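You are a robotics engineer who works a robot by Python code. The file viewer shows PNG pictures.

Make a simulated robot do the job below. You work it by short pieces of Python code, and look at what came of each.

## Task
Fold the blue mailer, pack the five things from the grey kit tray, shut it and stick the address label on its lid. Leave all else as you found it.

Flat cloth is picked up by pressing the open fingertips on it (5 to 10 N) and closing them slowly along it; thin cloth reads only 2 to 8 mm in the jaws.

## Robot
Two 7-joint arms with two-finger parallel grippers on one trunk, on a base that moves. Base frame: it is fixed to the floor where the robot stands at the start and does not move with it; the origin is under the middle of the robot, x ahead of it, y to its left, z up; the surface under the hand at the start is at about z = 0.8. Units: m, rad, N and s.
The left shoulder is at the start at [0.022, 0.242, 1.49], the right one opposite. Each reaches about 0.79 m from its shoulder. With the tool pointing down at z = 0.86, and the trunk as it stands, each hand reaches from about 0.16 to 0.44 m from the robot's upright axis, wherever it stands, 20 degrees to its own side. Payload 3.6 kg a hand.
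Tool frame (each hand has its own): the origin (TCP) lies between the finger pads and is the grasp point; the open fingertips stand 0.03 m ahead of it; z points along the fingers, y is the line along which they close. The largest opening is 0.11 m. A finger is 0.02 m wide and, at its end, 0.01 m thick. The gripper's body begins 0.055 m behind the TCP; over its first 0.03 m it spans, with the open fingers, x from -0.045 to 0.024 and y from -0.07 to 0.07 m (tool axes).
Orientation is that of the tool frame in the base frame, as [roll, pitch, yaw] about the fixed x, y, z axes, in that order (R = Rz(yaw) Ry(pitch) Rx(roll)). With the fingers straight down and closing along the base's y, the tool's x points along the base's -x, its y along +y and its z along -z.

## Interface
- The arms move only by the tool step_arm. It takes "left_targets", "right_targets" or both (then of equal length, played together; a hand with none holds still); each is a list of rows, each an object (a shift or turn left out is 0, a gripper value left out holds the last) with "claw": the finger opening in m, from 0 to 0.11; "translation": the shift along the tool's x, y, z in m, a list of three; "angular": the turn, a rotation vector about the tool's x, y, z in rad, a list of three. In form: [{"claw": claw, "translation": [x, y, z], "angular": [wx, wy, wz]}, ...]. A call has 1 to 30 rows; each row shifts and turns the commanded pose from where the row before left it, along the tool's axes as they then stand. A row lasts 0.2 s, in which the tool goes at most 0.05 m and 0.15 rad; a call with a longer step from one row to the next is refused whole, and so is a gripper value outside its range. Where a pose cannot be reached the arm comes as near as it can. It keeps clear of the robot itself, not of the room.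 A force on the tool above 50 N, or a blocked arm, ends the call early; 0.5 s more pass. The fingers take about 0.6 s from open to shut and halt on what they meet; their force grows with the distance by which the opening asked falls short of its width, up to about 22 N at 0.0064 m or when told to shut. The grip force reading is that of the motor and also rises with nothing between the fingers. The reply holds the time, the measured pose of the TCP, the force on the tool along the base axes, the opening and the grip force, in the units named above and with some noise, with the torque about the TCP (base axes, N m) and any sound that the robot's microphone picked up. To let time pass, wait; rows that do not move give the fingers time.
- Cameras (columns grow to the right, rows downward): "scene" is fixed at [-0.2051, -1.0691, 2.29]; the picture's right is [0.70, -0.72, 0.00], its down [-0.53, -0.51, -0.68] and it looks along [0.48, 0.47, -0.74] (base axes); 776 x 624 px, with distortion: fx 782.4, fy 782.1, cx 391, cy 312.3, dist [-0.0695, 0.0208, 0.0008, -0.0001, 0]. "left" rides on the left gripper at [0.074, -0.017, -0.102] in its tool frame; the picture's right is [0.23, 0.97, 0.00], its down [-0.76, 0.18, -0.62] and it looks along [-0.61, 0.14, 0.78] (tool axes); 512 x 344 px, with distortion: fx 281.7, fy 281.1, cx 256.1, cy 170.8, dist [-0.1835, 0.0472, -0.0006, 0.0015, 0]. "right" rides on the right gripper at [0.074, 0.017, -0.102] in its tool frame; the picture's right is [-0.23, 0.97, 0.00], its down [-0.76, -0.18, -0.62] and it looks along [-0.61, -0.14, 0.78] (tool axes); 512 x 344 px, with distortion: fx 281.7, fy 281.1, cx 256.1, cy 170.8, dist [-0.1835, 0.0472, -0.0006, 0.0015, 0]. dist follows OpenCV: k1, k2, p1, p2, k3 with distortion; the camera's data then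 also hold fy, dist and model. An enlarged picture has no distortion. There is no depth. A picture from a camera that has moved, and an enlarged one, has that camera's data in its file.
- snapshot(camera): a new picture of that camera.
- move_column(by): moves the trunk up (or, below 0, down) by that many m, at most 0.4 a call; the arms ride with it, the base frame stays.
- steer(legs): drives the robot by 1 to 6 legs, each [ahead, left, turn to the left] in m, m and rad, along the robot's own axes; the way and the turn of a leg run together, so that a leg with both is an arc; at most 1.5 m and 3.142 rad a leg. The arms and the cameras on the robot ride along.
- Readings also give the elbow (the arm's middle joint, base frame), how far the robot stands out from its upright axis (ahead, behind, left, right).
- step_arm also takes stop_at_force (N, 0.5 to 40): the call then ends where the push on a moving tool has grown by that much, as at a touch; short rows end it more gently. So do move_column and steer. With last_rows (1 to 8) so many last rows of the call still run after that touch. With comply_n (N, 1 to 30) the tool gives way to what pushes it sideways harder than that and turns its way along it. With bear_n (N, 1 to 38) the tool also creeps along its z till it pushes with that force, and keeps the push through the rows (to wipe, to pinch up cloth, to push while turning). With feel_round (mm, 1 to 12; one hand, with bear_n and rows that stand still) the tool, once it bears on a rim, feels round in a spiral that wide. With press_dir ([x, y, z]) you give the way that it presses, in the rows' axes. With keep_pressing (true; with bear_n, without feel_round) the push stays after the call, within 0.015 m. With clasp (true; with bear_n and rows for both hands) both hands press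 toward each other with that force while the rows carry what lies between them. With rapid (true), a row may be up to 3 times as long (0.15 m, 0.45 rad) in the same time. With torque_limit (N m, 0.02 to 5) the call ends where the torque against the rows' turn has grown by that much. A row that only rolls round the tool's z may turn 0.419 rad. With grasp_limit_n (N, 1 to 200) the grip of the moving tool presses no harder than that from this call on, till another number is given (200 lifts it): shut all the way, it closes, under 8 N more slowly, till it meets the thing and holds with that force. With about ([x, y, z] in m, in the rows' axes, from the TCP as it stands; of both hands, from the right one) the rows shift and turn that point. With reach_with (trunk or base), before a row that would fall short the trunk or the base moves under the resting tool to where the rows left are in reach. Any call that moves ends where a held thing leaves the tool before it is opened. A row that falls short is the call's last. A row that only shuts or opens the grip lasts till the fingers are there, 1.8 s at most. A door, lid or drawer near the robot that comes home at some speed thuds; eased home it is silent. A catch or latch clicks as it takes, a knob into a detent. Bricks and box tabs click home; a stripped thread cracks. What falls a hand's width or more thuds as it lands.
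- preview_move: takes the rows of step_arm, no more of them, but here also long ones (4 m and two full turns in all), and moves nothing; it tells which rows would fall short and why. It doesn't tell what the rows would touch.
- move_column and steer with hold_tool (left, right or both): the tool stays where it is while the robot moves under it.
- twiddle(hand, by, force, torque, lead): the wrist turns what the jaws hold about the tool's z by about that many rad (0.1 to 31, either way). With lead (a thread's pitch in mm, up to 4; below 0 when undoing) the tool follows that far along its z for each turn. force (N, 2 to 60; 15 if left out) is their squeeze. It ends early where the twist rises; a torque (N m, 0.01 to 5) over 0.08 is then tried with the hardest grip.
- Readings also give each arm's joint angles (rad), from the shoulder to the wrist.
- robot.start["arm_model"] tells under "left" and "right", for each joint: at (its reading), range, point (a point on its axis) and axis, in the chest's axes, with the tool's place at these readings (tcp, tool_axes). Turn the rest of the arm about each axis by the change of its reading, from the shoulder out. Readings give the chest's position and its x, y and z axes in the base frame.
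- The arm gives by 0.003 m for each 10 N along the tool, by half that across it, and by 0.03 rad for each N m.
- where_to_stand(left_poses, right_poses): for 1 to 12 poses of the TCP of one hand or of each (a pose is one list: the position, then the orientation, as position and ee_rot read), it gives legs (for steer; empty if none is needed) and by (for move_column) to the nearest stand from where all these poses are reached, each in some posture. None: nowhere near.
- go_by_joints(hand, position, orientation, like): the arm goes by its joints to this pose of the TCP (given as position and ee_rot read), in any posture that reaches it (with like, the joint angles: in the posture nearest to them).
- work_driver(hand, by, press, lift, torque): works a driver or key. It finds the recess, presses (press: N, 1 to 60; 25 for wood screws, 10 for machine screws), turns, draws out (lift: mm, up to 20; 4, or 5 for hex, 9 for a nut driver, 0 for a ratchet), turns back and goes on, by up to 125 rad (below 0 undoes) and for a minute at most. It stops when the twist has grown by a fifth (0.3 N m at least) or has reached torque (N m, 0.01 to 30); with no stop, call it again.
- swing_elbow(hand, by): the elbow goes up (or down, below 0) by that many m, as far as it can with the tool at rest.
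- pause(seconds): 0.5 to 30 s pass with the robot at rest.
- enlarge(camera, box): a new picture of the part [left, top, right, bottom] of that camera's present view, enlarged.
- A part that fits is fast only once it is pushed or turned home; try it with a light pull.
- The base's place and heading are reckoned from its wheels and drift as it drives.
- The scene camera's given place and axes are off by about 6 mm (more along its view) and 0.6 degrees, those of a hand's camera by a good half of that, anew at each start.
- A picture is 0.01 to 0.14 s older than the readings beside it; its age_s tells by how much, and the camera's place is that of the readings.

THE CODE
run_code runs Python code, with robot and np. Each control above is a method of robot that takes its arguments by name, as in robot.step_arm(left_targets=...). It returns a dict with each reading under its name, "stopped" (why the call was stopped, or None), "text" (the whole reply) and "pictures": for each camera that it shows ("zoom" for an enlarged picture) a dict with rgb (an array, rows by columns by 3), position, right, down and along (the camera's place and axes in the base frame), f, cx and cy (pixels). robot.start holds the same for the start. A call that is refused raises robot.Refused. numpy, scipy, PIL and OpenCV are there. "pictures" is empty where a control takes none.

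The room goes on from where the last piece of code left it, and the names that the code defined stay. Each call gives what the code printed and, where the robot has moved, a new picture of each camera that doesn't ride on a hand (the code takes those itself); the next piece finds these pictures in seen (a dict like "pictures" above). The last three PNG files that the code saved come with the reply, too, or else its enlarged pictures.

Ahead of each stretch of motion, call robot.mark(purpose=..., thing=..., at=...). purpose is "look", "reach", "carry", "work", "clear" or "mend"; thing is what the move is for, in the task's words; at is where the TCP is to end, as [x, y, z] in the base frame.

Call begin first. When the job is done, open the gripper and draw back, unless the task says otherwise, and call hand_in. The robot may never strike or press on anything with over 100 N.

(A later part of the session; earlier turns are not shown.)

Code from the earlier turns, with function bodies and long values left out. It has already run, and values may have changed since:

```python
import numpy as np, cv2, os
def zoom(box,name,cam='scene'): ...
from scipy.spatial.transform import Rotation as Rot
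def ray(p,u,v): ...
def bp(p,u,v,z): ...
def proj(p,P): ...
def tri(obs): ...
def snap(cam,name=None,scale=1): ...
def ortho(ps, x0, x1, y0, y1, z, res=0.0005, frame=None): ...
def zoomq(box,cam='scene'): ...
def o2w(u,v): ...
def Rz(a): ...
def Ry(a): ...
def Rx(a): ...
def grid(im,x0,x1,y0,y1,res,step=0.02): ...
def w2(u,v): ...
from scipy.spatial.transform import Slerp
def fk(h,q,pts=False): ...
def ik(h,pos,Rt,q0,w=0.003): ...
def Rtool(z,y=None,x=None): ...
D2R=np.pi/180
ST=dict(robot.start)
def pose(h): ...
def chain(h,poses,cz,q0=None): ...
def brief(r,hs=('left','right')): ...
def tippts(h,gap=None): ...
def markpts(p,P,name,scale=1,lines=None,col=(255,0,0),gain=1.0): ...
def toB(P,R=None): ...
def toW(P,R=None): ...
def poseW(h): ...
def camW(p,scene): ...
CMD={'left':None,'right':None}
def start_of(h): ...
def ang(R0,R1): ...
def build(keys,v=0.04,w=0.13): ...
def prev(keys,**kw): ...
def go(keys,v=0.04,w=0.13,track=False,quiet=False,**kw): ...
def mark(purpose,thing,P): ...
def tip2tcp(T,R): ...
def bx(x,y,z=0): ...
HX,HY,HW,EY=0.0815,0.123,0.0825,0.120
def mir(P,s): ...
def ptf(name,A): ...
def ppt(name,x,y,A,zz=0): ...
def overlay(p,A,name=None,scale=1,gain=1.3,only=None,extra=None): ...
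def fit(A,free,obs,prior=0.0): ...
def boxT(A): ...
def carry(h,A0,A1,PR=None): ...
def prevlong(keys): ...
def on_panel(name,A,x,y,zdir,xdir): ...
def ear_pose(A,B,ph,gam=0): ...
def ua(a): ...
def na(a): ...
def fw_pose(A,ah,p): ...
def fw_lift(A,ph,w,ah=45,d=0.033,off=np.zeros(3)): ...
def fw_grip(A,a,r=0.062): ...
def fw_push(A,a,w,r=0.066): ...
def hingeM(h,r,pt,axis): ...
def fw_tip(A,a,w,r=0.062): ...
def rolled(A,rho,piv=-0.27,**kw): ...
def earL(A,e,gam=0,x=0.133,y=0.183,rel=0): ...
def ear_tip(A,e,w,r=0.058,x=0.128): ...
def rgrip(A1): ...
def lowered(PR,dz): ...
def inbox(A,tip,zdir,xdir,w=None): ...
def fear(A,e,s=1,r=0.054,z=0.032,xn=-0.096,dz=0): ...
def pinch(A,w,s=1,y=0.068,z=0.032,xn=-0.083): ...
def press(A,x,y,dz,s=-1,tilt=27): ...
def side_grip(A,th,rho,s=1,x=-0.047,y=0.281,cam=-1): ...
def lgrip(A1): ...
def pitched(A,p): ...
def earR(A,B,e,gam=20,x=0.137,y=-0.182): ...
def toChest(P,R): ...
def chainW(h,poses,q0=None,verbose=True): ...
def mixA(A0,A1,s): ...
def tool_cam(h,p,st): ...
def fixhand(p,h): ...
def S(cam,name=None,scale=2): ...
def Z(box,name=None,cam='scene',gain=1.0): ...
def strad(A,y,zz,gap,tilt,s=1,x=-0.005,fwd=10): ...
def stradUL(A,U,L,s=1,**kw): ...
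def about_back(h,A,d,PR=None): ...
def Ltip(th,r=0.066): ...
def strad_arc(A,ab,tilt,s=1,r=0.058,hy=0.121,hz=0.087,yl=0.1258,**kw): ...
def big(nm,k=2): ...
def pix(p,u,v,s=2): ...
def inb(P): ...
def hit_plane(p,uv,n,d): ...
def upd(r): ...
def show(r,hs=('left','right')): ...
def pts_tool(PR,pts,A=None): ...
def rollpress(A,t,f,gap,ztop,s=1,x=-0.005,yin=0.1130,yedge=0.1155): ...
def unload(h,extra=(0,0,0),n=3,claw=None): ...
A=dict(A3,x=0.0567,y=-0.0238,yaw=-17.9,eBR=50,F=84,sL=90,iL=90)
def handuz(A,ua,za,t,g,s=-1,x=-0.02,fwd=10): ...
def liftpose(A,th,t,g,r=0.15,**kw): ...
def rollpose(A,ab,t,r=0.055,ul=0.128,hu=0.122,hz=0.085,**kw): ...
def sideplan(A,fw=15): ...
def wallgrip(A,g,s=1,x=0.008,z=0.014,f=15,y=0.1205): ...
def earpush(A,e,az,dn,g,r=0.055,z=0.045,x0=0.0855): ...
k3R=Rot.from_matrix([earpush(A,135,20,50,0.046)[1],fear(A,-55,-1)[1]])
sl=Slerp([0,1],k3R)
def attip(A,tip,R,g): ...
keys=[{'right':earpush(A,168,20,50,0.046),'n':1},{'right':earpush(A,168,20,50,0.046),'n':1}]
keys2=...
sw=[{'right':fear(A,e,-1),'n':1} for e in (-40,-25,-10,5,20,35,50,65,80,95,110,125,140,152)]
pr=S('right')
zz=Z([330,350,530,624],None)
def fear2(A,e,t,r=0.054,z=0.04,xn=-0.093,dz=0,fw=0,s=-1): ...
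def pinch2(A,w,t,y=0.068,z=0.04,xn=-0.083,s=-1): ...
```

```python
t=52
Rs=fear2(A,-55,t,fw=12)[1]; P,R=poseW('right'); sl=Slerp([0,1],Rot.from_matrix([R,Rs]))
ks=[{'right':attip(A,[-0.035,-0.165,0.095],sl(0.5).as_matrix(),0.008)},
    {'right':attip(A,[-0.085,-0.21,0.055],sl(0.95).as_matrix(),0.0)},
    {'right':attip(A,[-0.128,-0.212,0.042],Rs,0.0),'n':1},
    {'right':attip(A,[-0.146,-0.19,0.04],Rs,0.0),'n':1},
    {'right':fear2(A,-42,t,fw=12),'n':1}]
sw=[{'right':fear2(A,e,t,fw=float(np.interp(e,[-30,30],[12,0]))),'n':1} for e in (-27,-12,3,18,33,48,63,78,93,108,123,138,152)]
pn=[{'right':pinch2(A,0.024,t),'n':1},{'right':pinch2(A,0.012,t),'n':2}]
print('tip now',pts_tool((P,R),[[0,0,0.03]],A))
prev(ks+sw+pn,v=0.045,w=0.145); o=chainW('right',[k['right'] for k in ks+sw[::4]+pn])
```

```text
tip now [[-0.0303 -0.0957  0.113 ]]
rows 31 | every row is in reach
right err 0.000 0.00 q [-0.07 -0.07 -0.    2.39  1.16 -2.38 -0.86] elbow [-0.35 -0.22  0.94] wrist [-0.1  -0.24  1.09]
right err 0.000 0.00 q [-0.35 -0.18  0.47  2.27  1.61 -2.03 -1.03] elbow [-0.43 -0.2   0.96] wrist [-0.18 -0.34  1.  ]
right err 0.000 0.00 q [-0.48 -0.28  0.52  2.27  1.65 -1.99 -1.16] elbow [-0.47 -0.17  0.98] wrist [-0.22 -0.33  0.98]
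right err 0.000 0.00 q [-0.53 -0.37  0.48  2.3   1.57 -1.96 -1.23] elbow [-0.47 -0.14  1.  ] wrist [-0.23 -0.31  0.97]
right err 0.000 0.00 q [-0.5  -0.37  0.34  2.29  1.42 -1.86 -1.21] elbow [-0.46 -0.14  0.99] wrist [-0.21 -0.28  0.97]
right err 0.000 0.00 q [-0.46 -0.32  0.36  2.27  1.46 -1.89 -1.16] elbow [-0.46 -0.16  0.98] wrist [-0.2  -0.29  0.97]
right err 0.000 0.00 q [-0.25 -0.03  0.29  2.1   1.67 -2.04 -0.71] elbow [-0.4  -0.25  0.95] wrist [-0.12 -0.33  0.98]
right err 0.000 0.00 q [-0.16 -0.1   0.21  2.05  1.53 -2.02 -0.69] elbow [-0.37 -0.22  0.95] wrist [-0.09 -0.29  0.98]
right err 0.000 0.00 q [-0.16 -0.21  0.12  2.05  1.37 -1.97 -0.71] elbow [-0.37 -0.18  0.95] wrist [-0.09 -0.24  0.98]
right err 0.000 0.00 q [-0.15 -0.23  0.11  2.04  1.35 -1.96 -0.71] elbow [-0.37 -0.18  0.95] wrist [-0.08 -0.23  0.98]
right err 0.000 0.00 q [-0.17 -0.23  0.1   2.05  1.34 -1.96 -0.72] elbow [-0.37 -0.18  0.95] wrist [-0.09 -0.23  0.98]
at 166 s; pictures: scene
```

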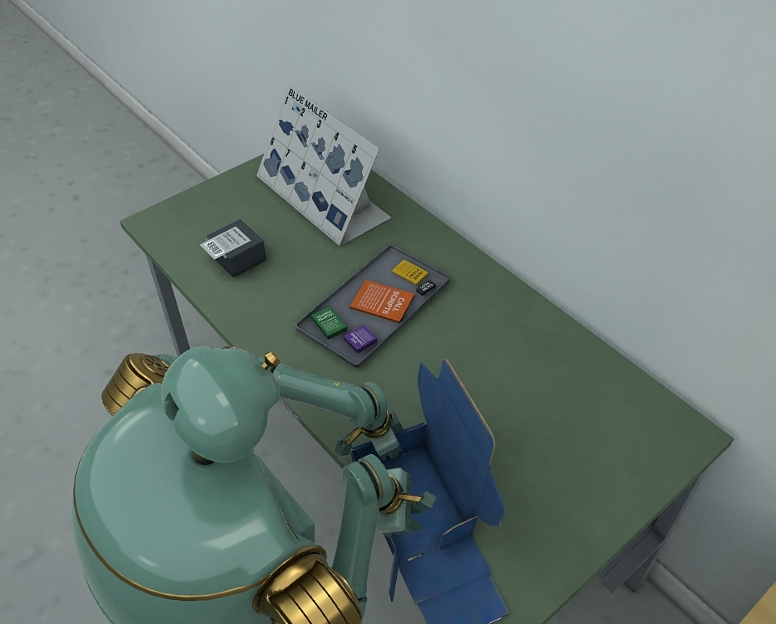

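```python
CMD['right']=None
mark('reach','front right ear of the mailer',ks[-1]['right'][0])
r=go(ks[:2],v=0.045,w=0.145)
print('target',ks[1]['right'][0],'ang err',ang(ks[1]['right'][1],poseW('right')[1]))
pr=S('right'); overlay(pr,A,'r.png',scale=2)
```

```text
t 168.5 stopped: None
  right p [-0.1033 -0.213   0.8772] z [ 0.41  0.65 -0.64] F [-0.8  0.   0. ] T [ 0.01 -0.01 -0.02] gap 0.0 g 17.4 q [-0.42 -0.07  0.39  2.28  1.57 -1.87 -1.04]
target [-0.1    -0.2162  0.8762] ang err 0.002069341438747161
at 168 s; pictures: scene, r.png
```

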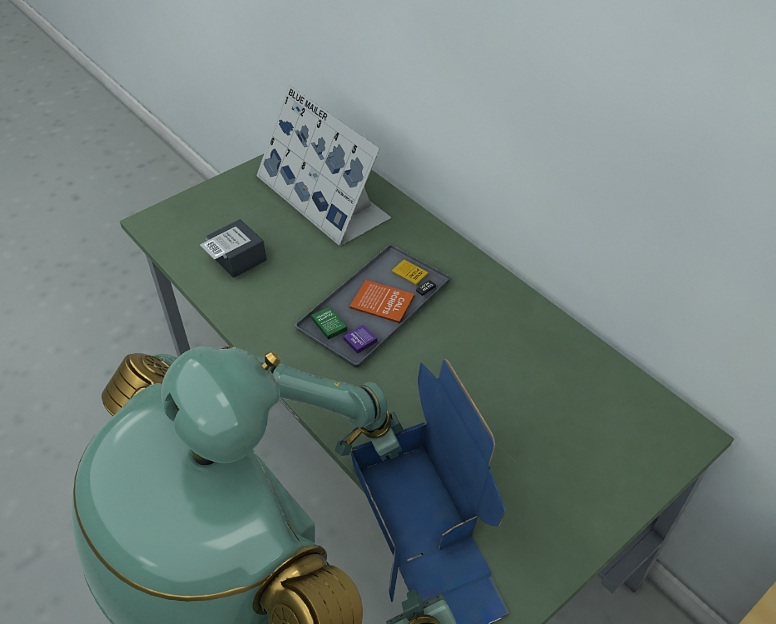

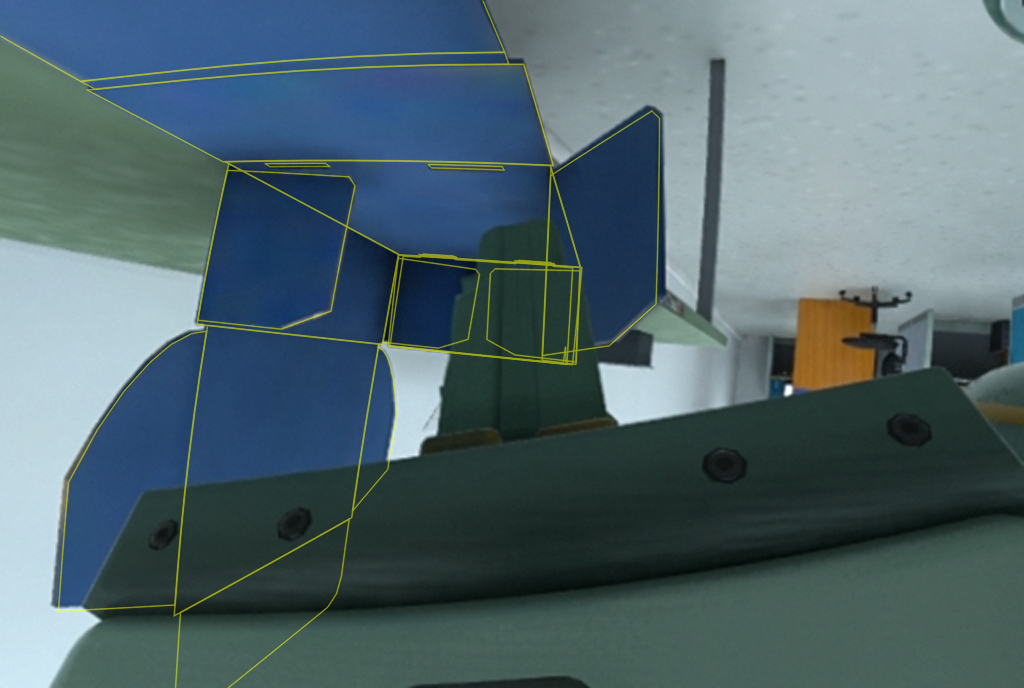

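```python
mark('work','front right ear of the mailer',pn[-1]['right'][0])
r=go(ks[2:]+sw+pn,v=0.045,w=0.145); show(r,['left'])
pr=S('right'); overlay(pr,dict(A,eFR=168),'r.png',scale=2)
zz=Z([330,350,530,624],None); overlay(zz,dict(A,eFR=168),'o1.png',gain=1.6,scale=1.5)
```

```text
t 172.6 stopped: None
  right p [-0.0423 -0.0899  0.8604] z [ 0.23  0.75 -0.62] F [-1.4 -0.6  0.1] T [-0.09  0.13  0.02] gap 0.0106 g 3.3 q [-0.17  0.04 -0.07  2.05  1.36 -1.7  -0.64]
t 172.6 stopped: None
  left p [0.0932 0.0938 0.8458] z [ 0.27 -0.08 -0.96] F [2.7 0.9 2.7] T [0.03 0.23 0.14] gap 0.0093 g 22.1 q [ 0.81  0.44 -1.16  1.67  1.13 -1.68  1.27]
at 173 s; pictures: scene, r.png, o1.png
```

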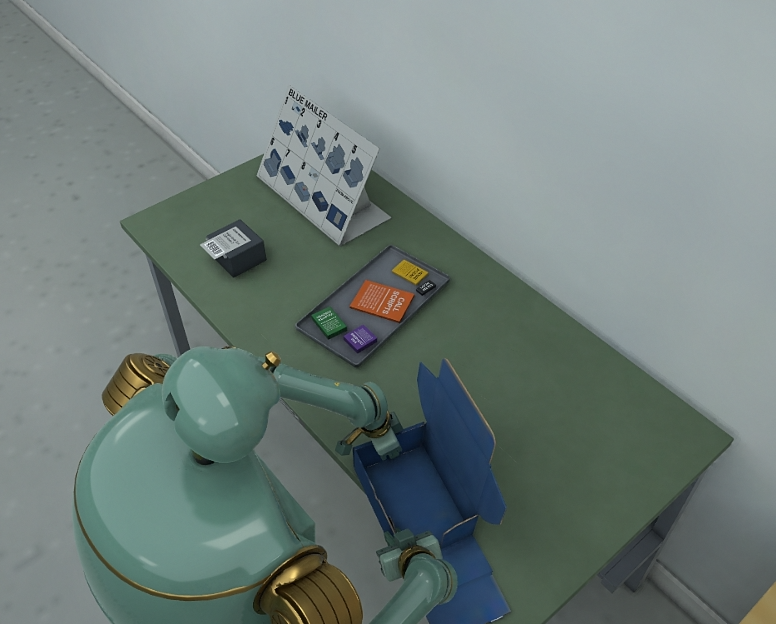

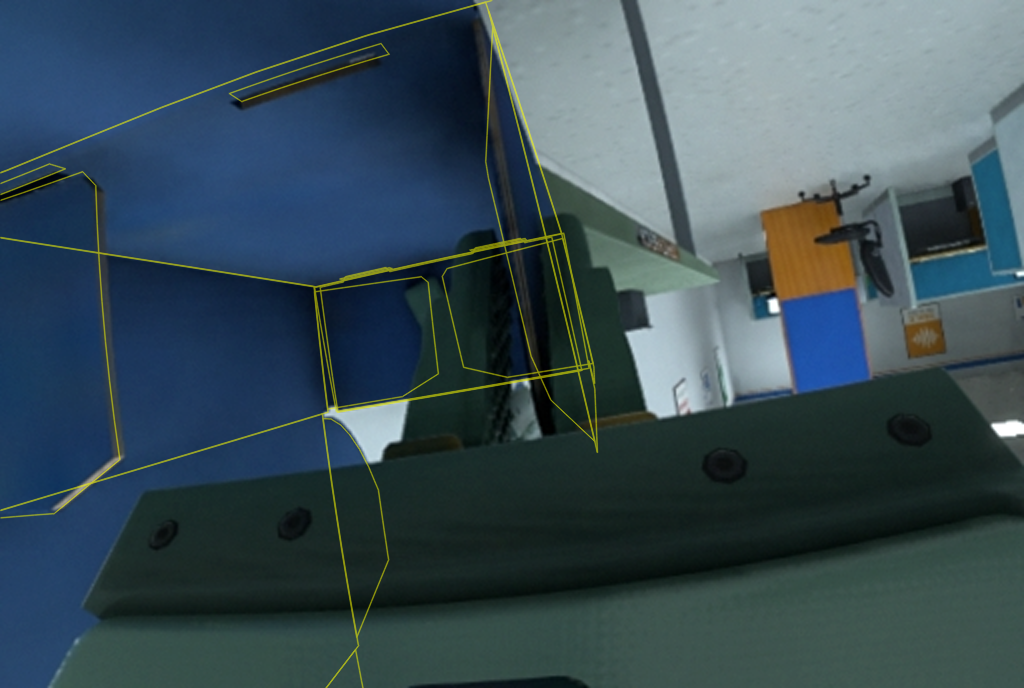

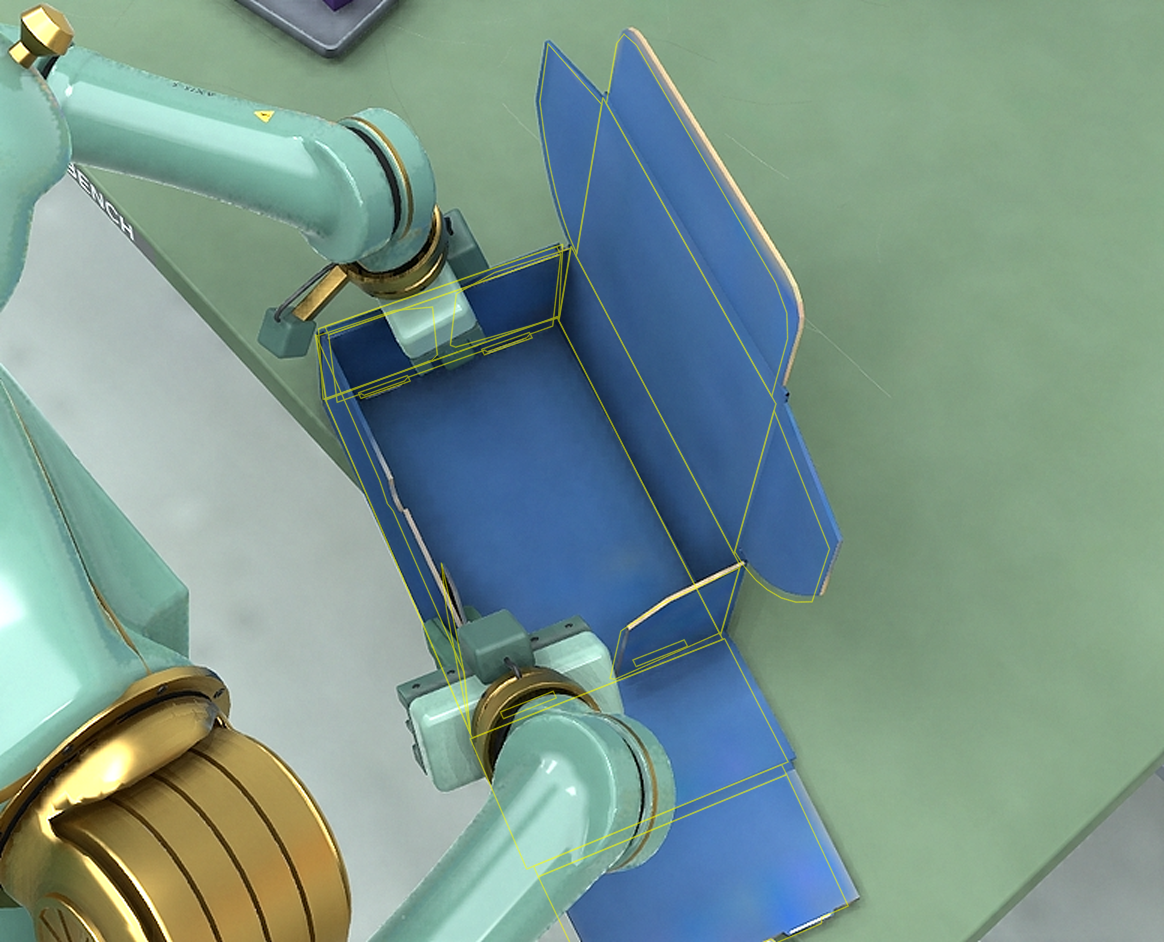

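```python
A5=fit(A,['x','y','yaw'],[(zz,1.5,797,761,'oR',0.0828,-0.206),(zz,1.5,859,897,'iR',0.0755,-0.2935),(zz,1.5,484,352,'base',0.026,0.1145),(zz,1.5,534,335,'base',0.06,0.1145),(zz,1.5,411,377,'base',-0.026,0.1145)])
A6=fit(A,['x','y','yaw'],[(pr,2,240,110,'base',-0.026,-0.1145),(pr,2,385,62,'base',-0.06,-0.1145),(pr,2,316,288,'base',0.0815,0.116)])
A.update(x=(A5['x']+A6['x'])/2,y=(A5['y']+A6['y'])/2,yaw=(A5['yaw']+A6['yaw'])/2,eFR=88)
Rb,tb=boxT(A)
P,R=poseW('right'); K0=liftpose(A,-4,90,0.0,fwd=15,x=-0.01); sl=Slerp([0,1],Rot.from_matrix([R,K0[1]]))
print('K0 tip',pts_tool(K0,[[0,0,0.03]],A))
ks=[{'right':attip(A,[-0.074,-0.085,0.055],R,0.026),'n':1},
    {'right':attip(A,[-0.074,-0.14,0.098],sl(0.05).as_matrix(),0.026)},
    {'right':attip(A,[-0.092,-0.235,0.075],sl(0.5).as_matrix(),0.005)},
    {'right':attip(A,[-0.116,-0.275,0.015],sl(0.9).as_matrix(),0.0)},
    {'right':attip(A,[-0.10,-0.275,-0.028],K0[1],0.0)},
    {'right':attip(A,[-0.01,-0.272,-0.024],K0[1],0.0)}]
prev(ks,v=0.045,w=0.145); o=chainW('right',[k['right'] for k in ks])
```

```text
{'x': 0.0603, 'y': -0.0233, 'yaw': -16.9377} res mm [-0.8 -3.3 -0.7  1.   1.2  0.6 -0.4  0.2  0.7  1.9]
{'x': 0.0589, 'y': -0.0191, 'yaw': -16.8832} res mm [ 0.4 -0.1 -0.4  0.3 -0.2 -1.5]
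K0 tip [[-0.01   -0.2725 -0.0228]]
rows 19 | every row is in reach
right err 0.000 0.00 q [-0.16  0.08 -0.05  2.1   1.42 -1.74 -0.58] elbow [-0.37 -0.27  0.95] wrist [-0.09 -0.25  0.99]
right err 0.000 0.00 q [-0.2   0.26  0.06  2.22  1.69 -1.79 -0.41] elbow [-0.38 -0.33  0.96] wrist [-0.1  -0.3   1.03]
right err 0.000 0.00 q [-0.41  0.36  0.31  1.9   2.28 -1.71 -0.28] elbow [-0.44 -0.36  0.99] wrist [-0.16 -0.42  0.94]
right err 0.000 0.00 q [-0.46  0.32  0.29  1.49  2.61 -1.72 -0.14] elbow [-0.45 -0.35  0.99] wrist [-0.23 -0.44  0.83]
right err 0.000 0.00 q [-0.33  0.3   0.24  1.22  2.68 -1.76 -0.13] elbow [-0.42 -0.34  0.97] wrist [-0.23 -0.44  0.77]
right err 0.000 0.00 q [-0.07  0.36  0.19  1.01  2.66 -1.77 -0.06] elbow [-0.34 -0.36  0.96] wrist [-0.15 -0.47  0.78]
at 173 s; pictures: scene
```

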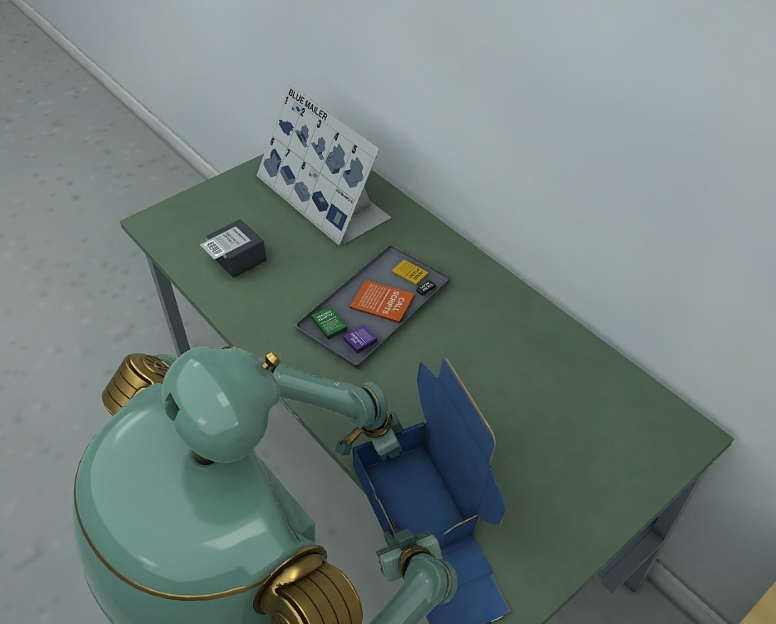

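```python
mark('reach','right side wall of the mailer',ks[-1]['right'][0])
ks[-1]['n']=3
r=go(ks,v=0.045,w=0.145); show(r,['left'])
print(pts_tool(poseW('right'),[[0,0,0.03]],A))
pr=S('right'); overlay(pr,A,'r.png',scale=2)
zz=Z([330,350,530,624],None); overlay(zz,A,'o1.png',gain=1.6,scale=1.5)
```

```text
t 176.9 stopped: None
  right p [-0.0473 -0.2998  0.7755] z [0.53 0.85 0.  ] F [-0.8  0.3 -0.1] T [-0.01  0.02  0.04] gap 0.0 g 14.8 q [-0.08  0.33  0.23  1.02  2.63 -1.78 -0.05]
t 176.9 stopped: None
  left p [0.0922 0.0908 0.8444] z [ 0.27 -0.08 -0.96] F [-0.4  0.6  7.7] T [0.04 0.43 0.01] gap 0.0093 g 22.1 q [ 0.81  0.45 -1.16  1.67  1.13 -1.67  1.26]
[[-0.0133 -0.2688 -0.0264]]
at 177 s; pictures: scene, r.png, o1.png
```

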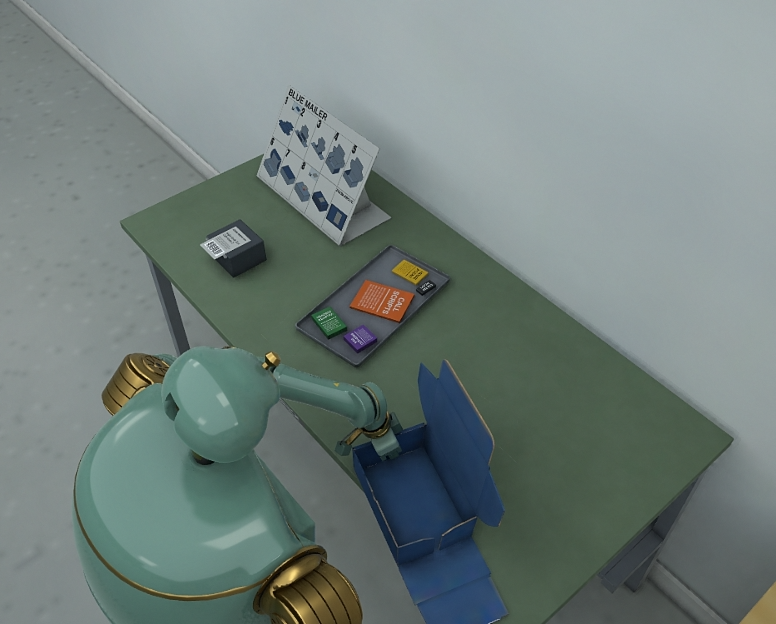

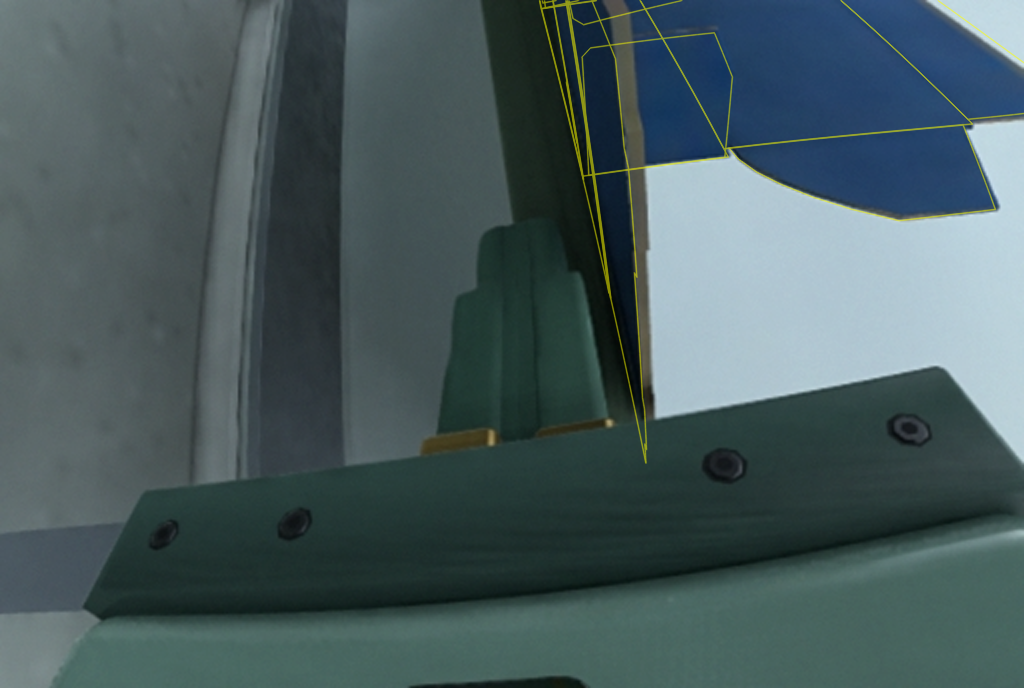

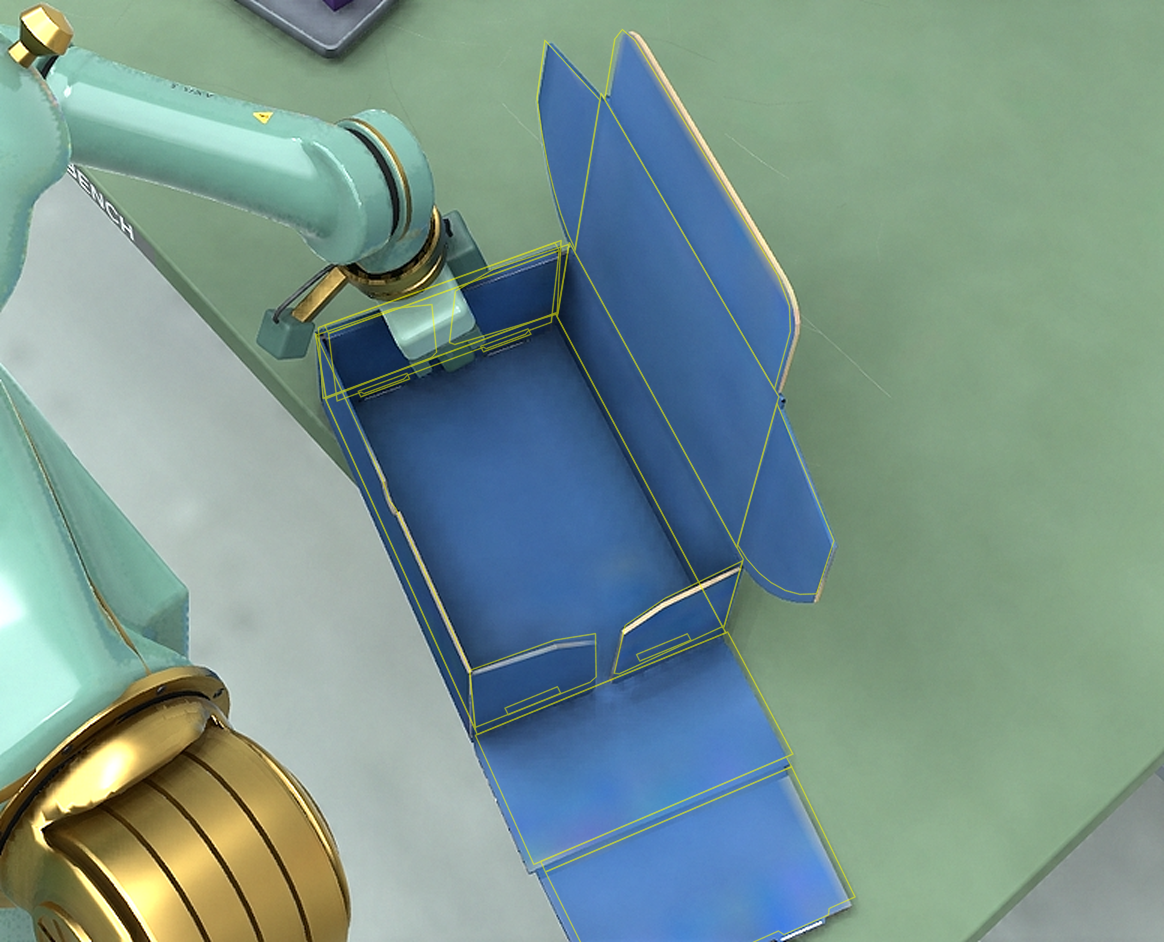

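```python
A.update(x=0.058,y=-0.0225,yaw=-17.3,eFR=87)
kw=dict(fwd=15,x=-0.01)
ths=[0,6,13,21,30,39,48,57,66,74,81,87]
ks=[{'right':liftpose(A,th,float(np.interp(th,[0,45,87],[90,90,80])),float(np.interp(th,[0,15,87],[0,0,0.085])),r=float(np.interp(th,[0,87],[0.147,0.142])),**kw),'n':1} for th in ths]
prev(ks,v=0.045)
mark('work','right side wall of the mailer',ks[-1]['right'][0])
r=go(ks,v=0.045); show(r,['left'])
pr=S('right'); overlay(pr,dict(A,oR=87),'r.png',scale=2)
zz=Z([330,350,530,624],None); overlay(zz,dict(A,oR=87),'o1.png',gain=1.6,scale=1.5)
pl=S('left','l.png')
```

```text
rows 12 | every row is in reach
t 179.7 stopped: None
  right p [-0.0094 -0.1825  0.8977] z [ 0.53  0.83 -0.17] F [-0.2 -1.8  1.2] T [0.08 0.02 0.  ] gap 0.0854 g 0.5 q [-0.26  0.23  0.12  1.9   1.98 -1.23  0.39]
t 179.7 stopped: None
  left p [0.0922 0.0912 0.8442] z [ 0.27 -0.08 -0.96] F [2.4 0.5 5.7] T [ 0.05  0.38 -0.07] gap 0.0093 g 22.3 q [ 0.81  0.45 -1.16  1.67  1.13 -1.67  1.26]
at 180 s; pictures: scene, r.png, o1.png, l.png
```

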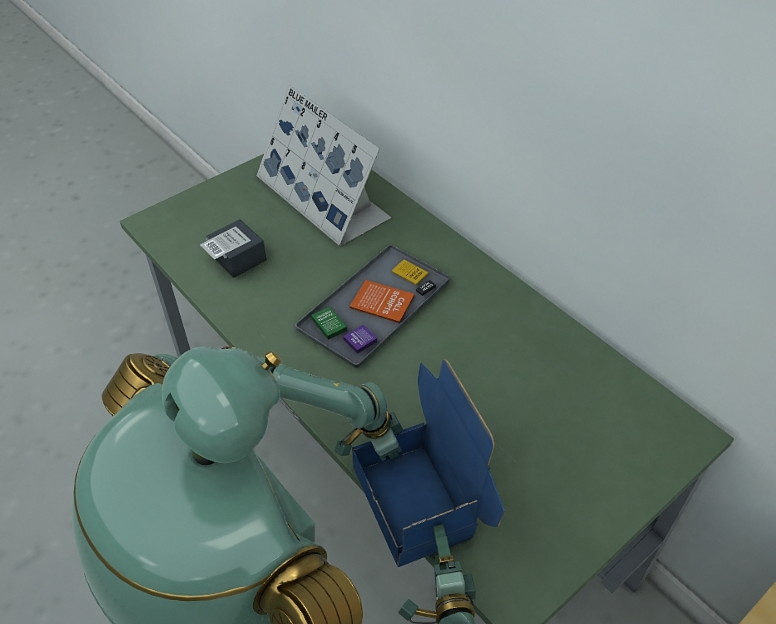

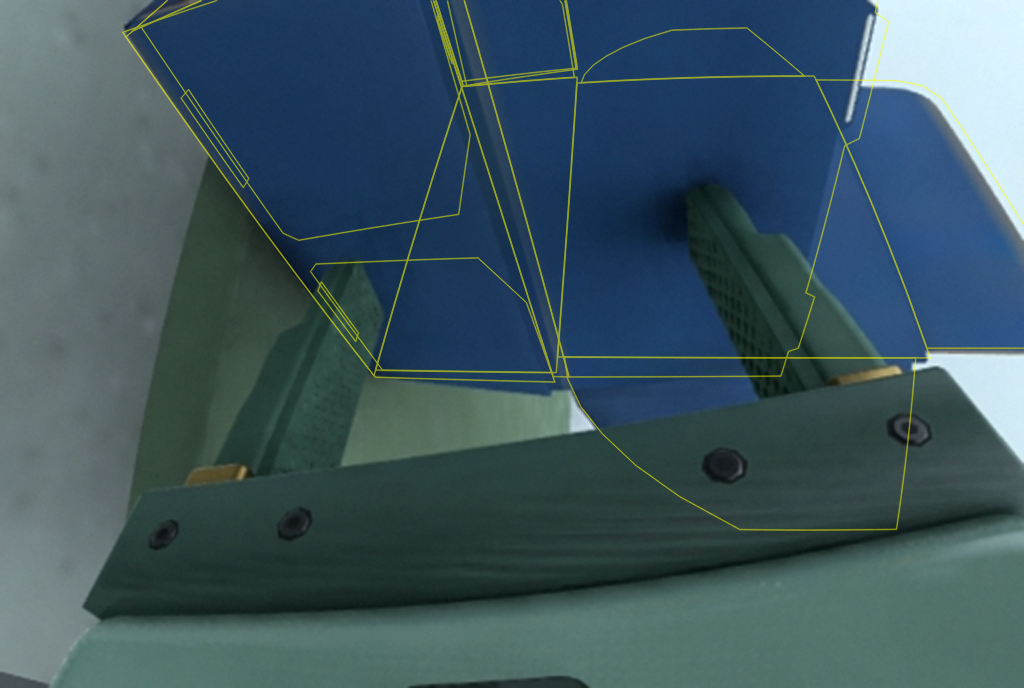

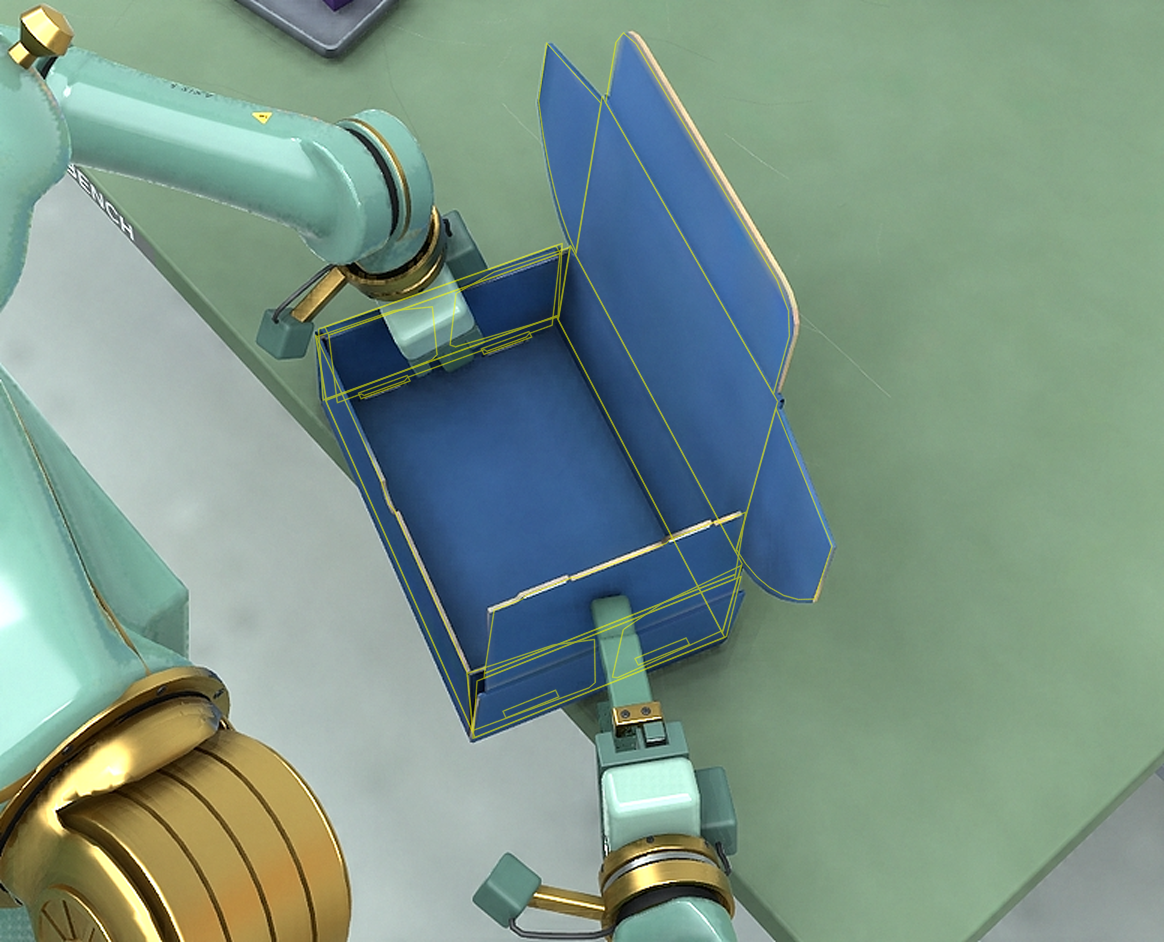

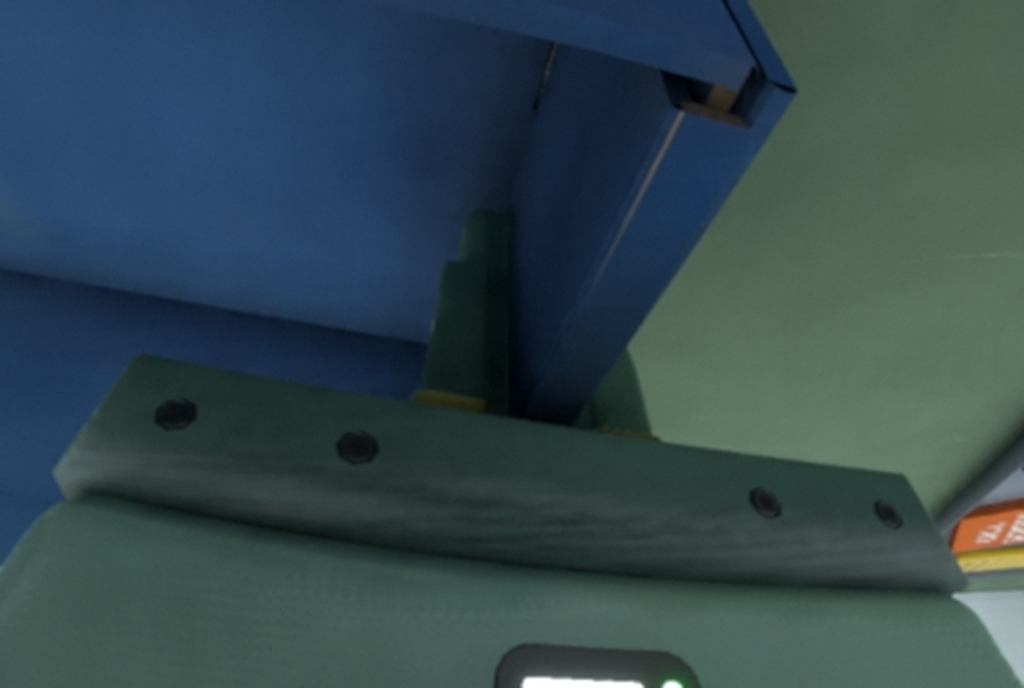

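```python
def rollpose(A,ab,t,r=0.054,ul=0.130,hu=0.122,hz=0.085,gmin=0,**kw):
    a=ab*D2R; p=np.array([hu+r*np.cos(a),hz+r*np.sin(a)])+0.0013*np.array([np.sin(a),-np.cos(a)])
    p=p+0.01*np.sin(kw.get('fwd',10)*D2R)*np.array([np.sin(t*D2R),np.cos(t*D2R)])
    g=max(gmin,min(0.108,(ul-p[0])/max(np.cos(t*D2R),1e-3)))
    return handuz(A,p[0],p[1],t,g,**kw)
pl_=[(100,78,0.085),(110,74,0.085),(120,70,0),(130,66,0),(140,61,0),(150,56,0),(160,52,0),(170,47,0),(180,43,0)]
ks=[{'right':rollpose(A,ab,t,gmin=gm,**kw),'n':1} for ab,t,gm in pl_]
for k in ks:
    K=k['right']; print(round(K[2],3),pts_tool(K,[[0,K[2]/2,0.03],[0,-K[2]/2,0.03]],A)[:,1:].round(3).tolist())
prev(ks)
mark('work','right inner wall of the mailer',ks[-1]['right'][0])
r=go(ks); show(r,['left'])
a=dict(A,oR=89,sR=70,iR=21)
pr=S('right'); overlay(pr,a,'r.png',scale=2)
zz=Z([330,350,530,624],None); overlay(zz,a,'o1.png',gain=1.6,scale=1.5)
```

```text
0.085 [[-0.116, 0.139], [-0.134, 0.056]]
0.085 [[-0.107, 0.137], [-0.131, 0.055]]
0.092 [[-0.099, 0.133], [-0.13, 0.047]]
0.097 [[-0.091, 0.128], [-0.13, 0.04]]
0.095 [[-0.084, 0.122], [-0.13, 0.038]]
0.093 [[-0.078, 0.115], [-0.13, 0.038]]
0.091 [[-0.074, 0.106], [-0.13, 0.034]]
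0.087 [[-0.071, 0.097], [-0.13, 0.034]]
0.082 [[-0.07, 0.088], [-0.13, 0.032]]
rows 9 | every row is in reach
t 181.9 stopped: None
  right p [ 0.0041 -0.1314  0.8806] z [ 0.44  0.56 -0.7 ] F [ 0.9 -0.7  2.8] T [ 0.12 -0.03 -0.09] gap 0.0826 g 0.6 q [-0.1   0.23 -0.19  2.15  1.06 -1.47  1.13]
t 181.9 stopped: None
  left p [0.0927 0.0918 0.8459] z [ 0.27 -0.08 -0.96] F [0.3 1.4 4.7] T [-0.16 -0.36 -0.07] gap 0.0093 g 21.8 q [ 0.81  0.45 -1.16  1.67  1.13 -1.68  1.26]
at 182 s; pictures: scene, r.png, o1.png
```

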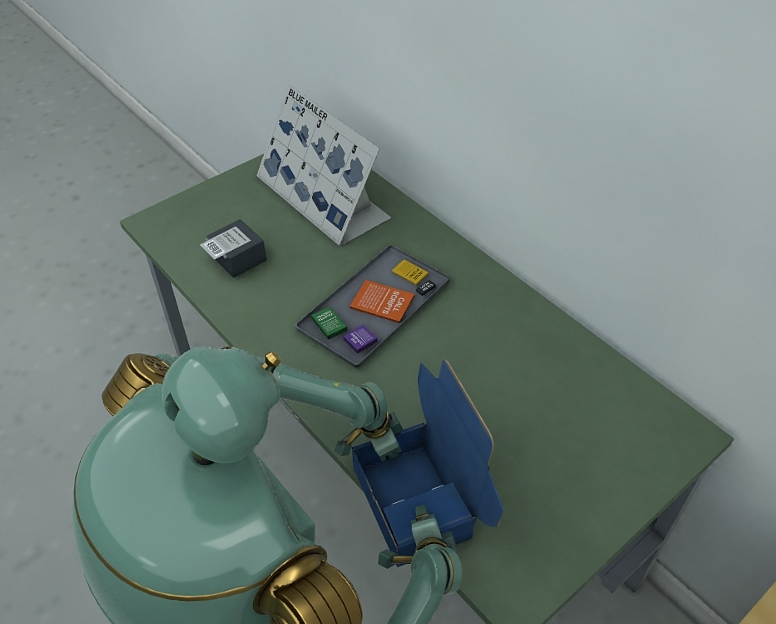

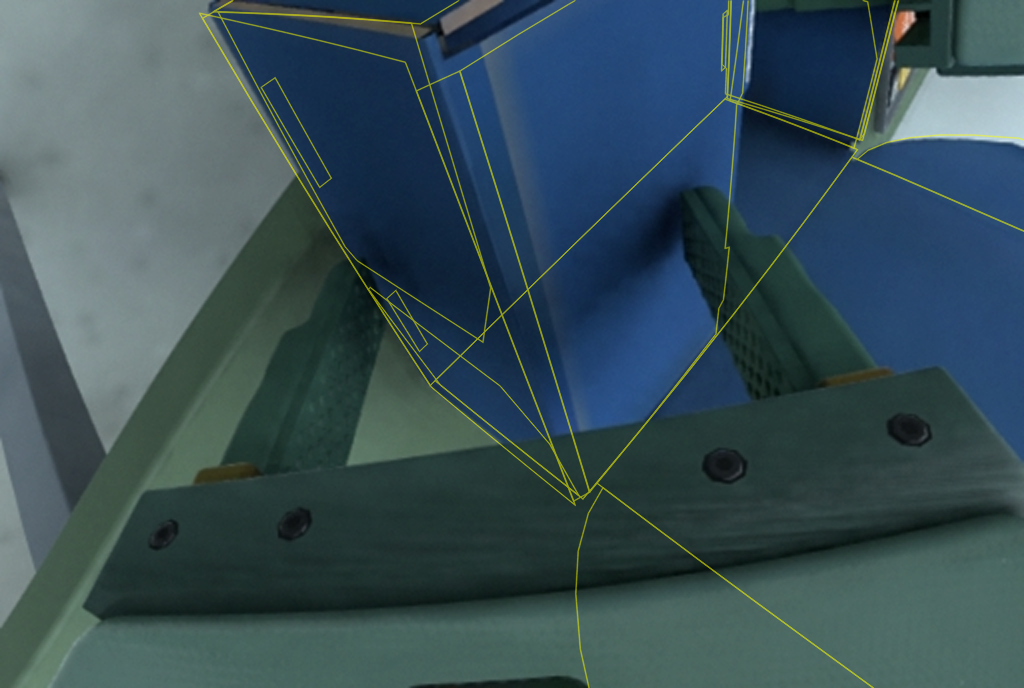

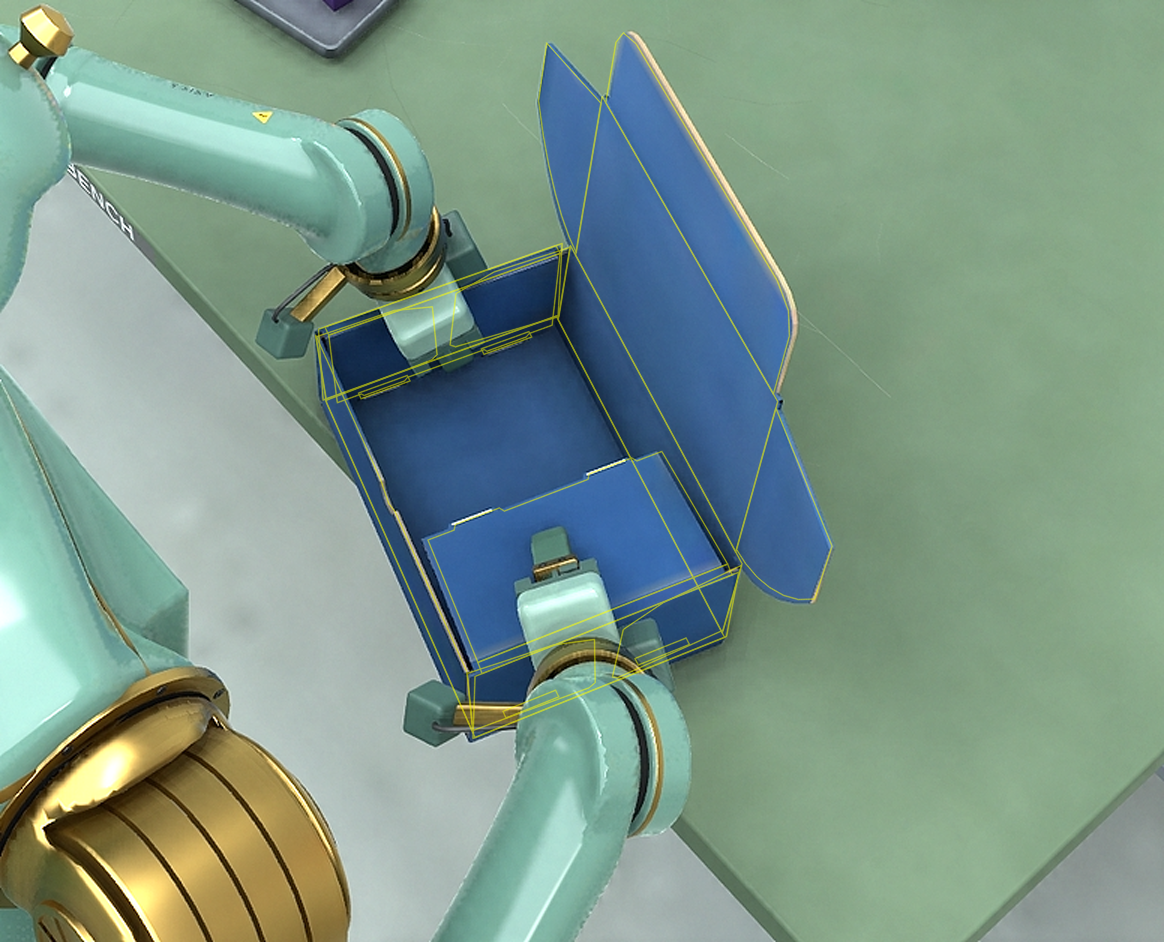

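```python
z2=Z([185,0,275,60],'z2.png',cam='right',gain=2.2); big('z2.png')
z3=Z([395,530,455,578],'z3.png',gain=1.8)
```

```text
at 182 s; pictures: z2.png, z3.png
```

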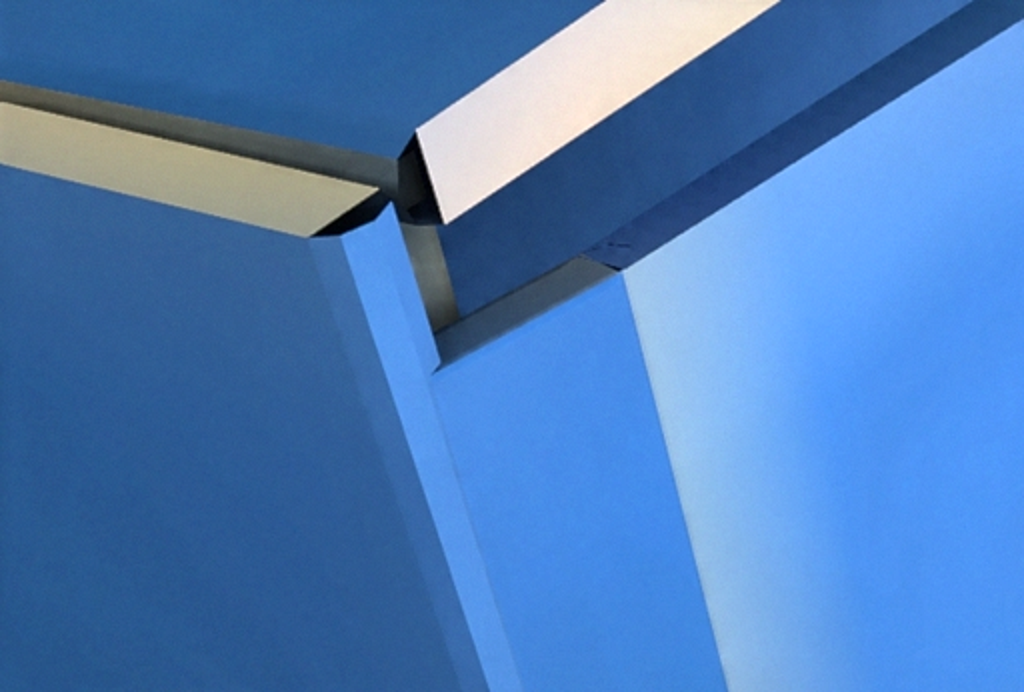

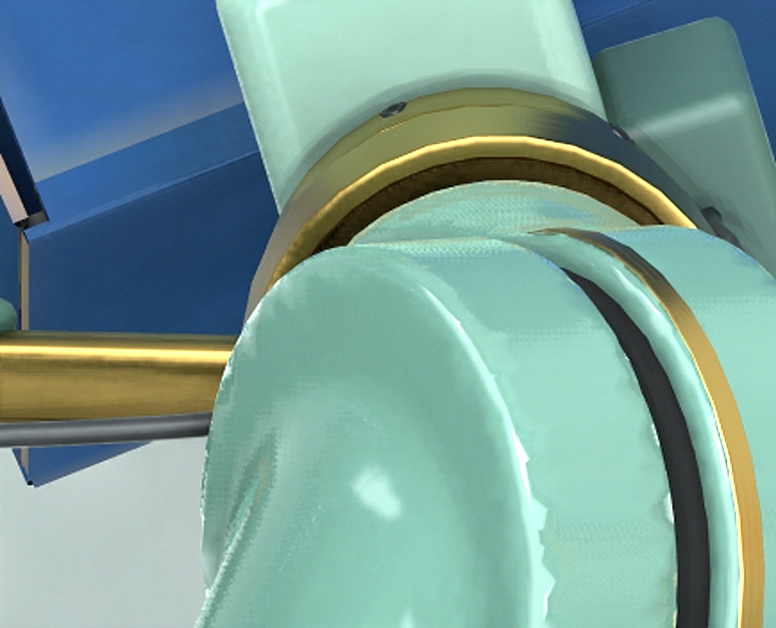

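```python
Rb,tb=boxT(A)
def toBox(P,A): Rb,tb=boxT(A); return (np.array(P)-tb)@Rb
def hit(p,u,v,A,ax,val,s=1):
    """intersect pixel ray with box-frame plane axis=val"""
    u=(u+.5)/s-.5; v=(v+.5)/s-.5
    Q=bp(p,u,v,p['position'][2]-0.05); o=toBox(p['position'],A); d=toBox(Q,A)-o
    return o+d*(val-o[ax])/d[ax]
print('top corner',hit(z2,310,237,A,2,0.0808,2), hit(z2,310,237,A,0,-0.0828,2))
print('spine end',hit(z2,437,370,A,2,0.0832,2),hit(z2,622,270,A,2,0.0832,2))
z4=Z([80,0,140,40],'z4.png',cam='right',gain=2.2); big('z4.png')
z5=Z([150,105,240,205],'z5.png',cam='right',gain=2.6); big('z5.png')
P,R=poseW('right'); g=ST['right_finger_gap']
print(pts_tool((P,R),[[0.01,-g/2,0.03],[-0.01,-g/2,0.03],[0.01,g/2,0.03]],A))
```

```text
top corner [-0.0834 -0.1199  0.0808] [-0.0828 -0.1191  0.0796]
spine end [-0.0798 -0.119   0.0832] [-0.079  -0.1121  0.0832]
[[-0.0209 -0.1284  0.0273]
 [-0.0016 -0.1319  0.0311]
 [-0.021  -0.0683  0.084 ]]
at 182 s; pictures: z4.png, z5.png
```

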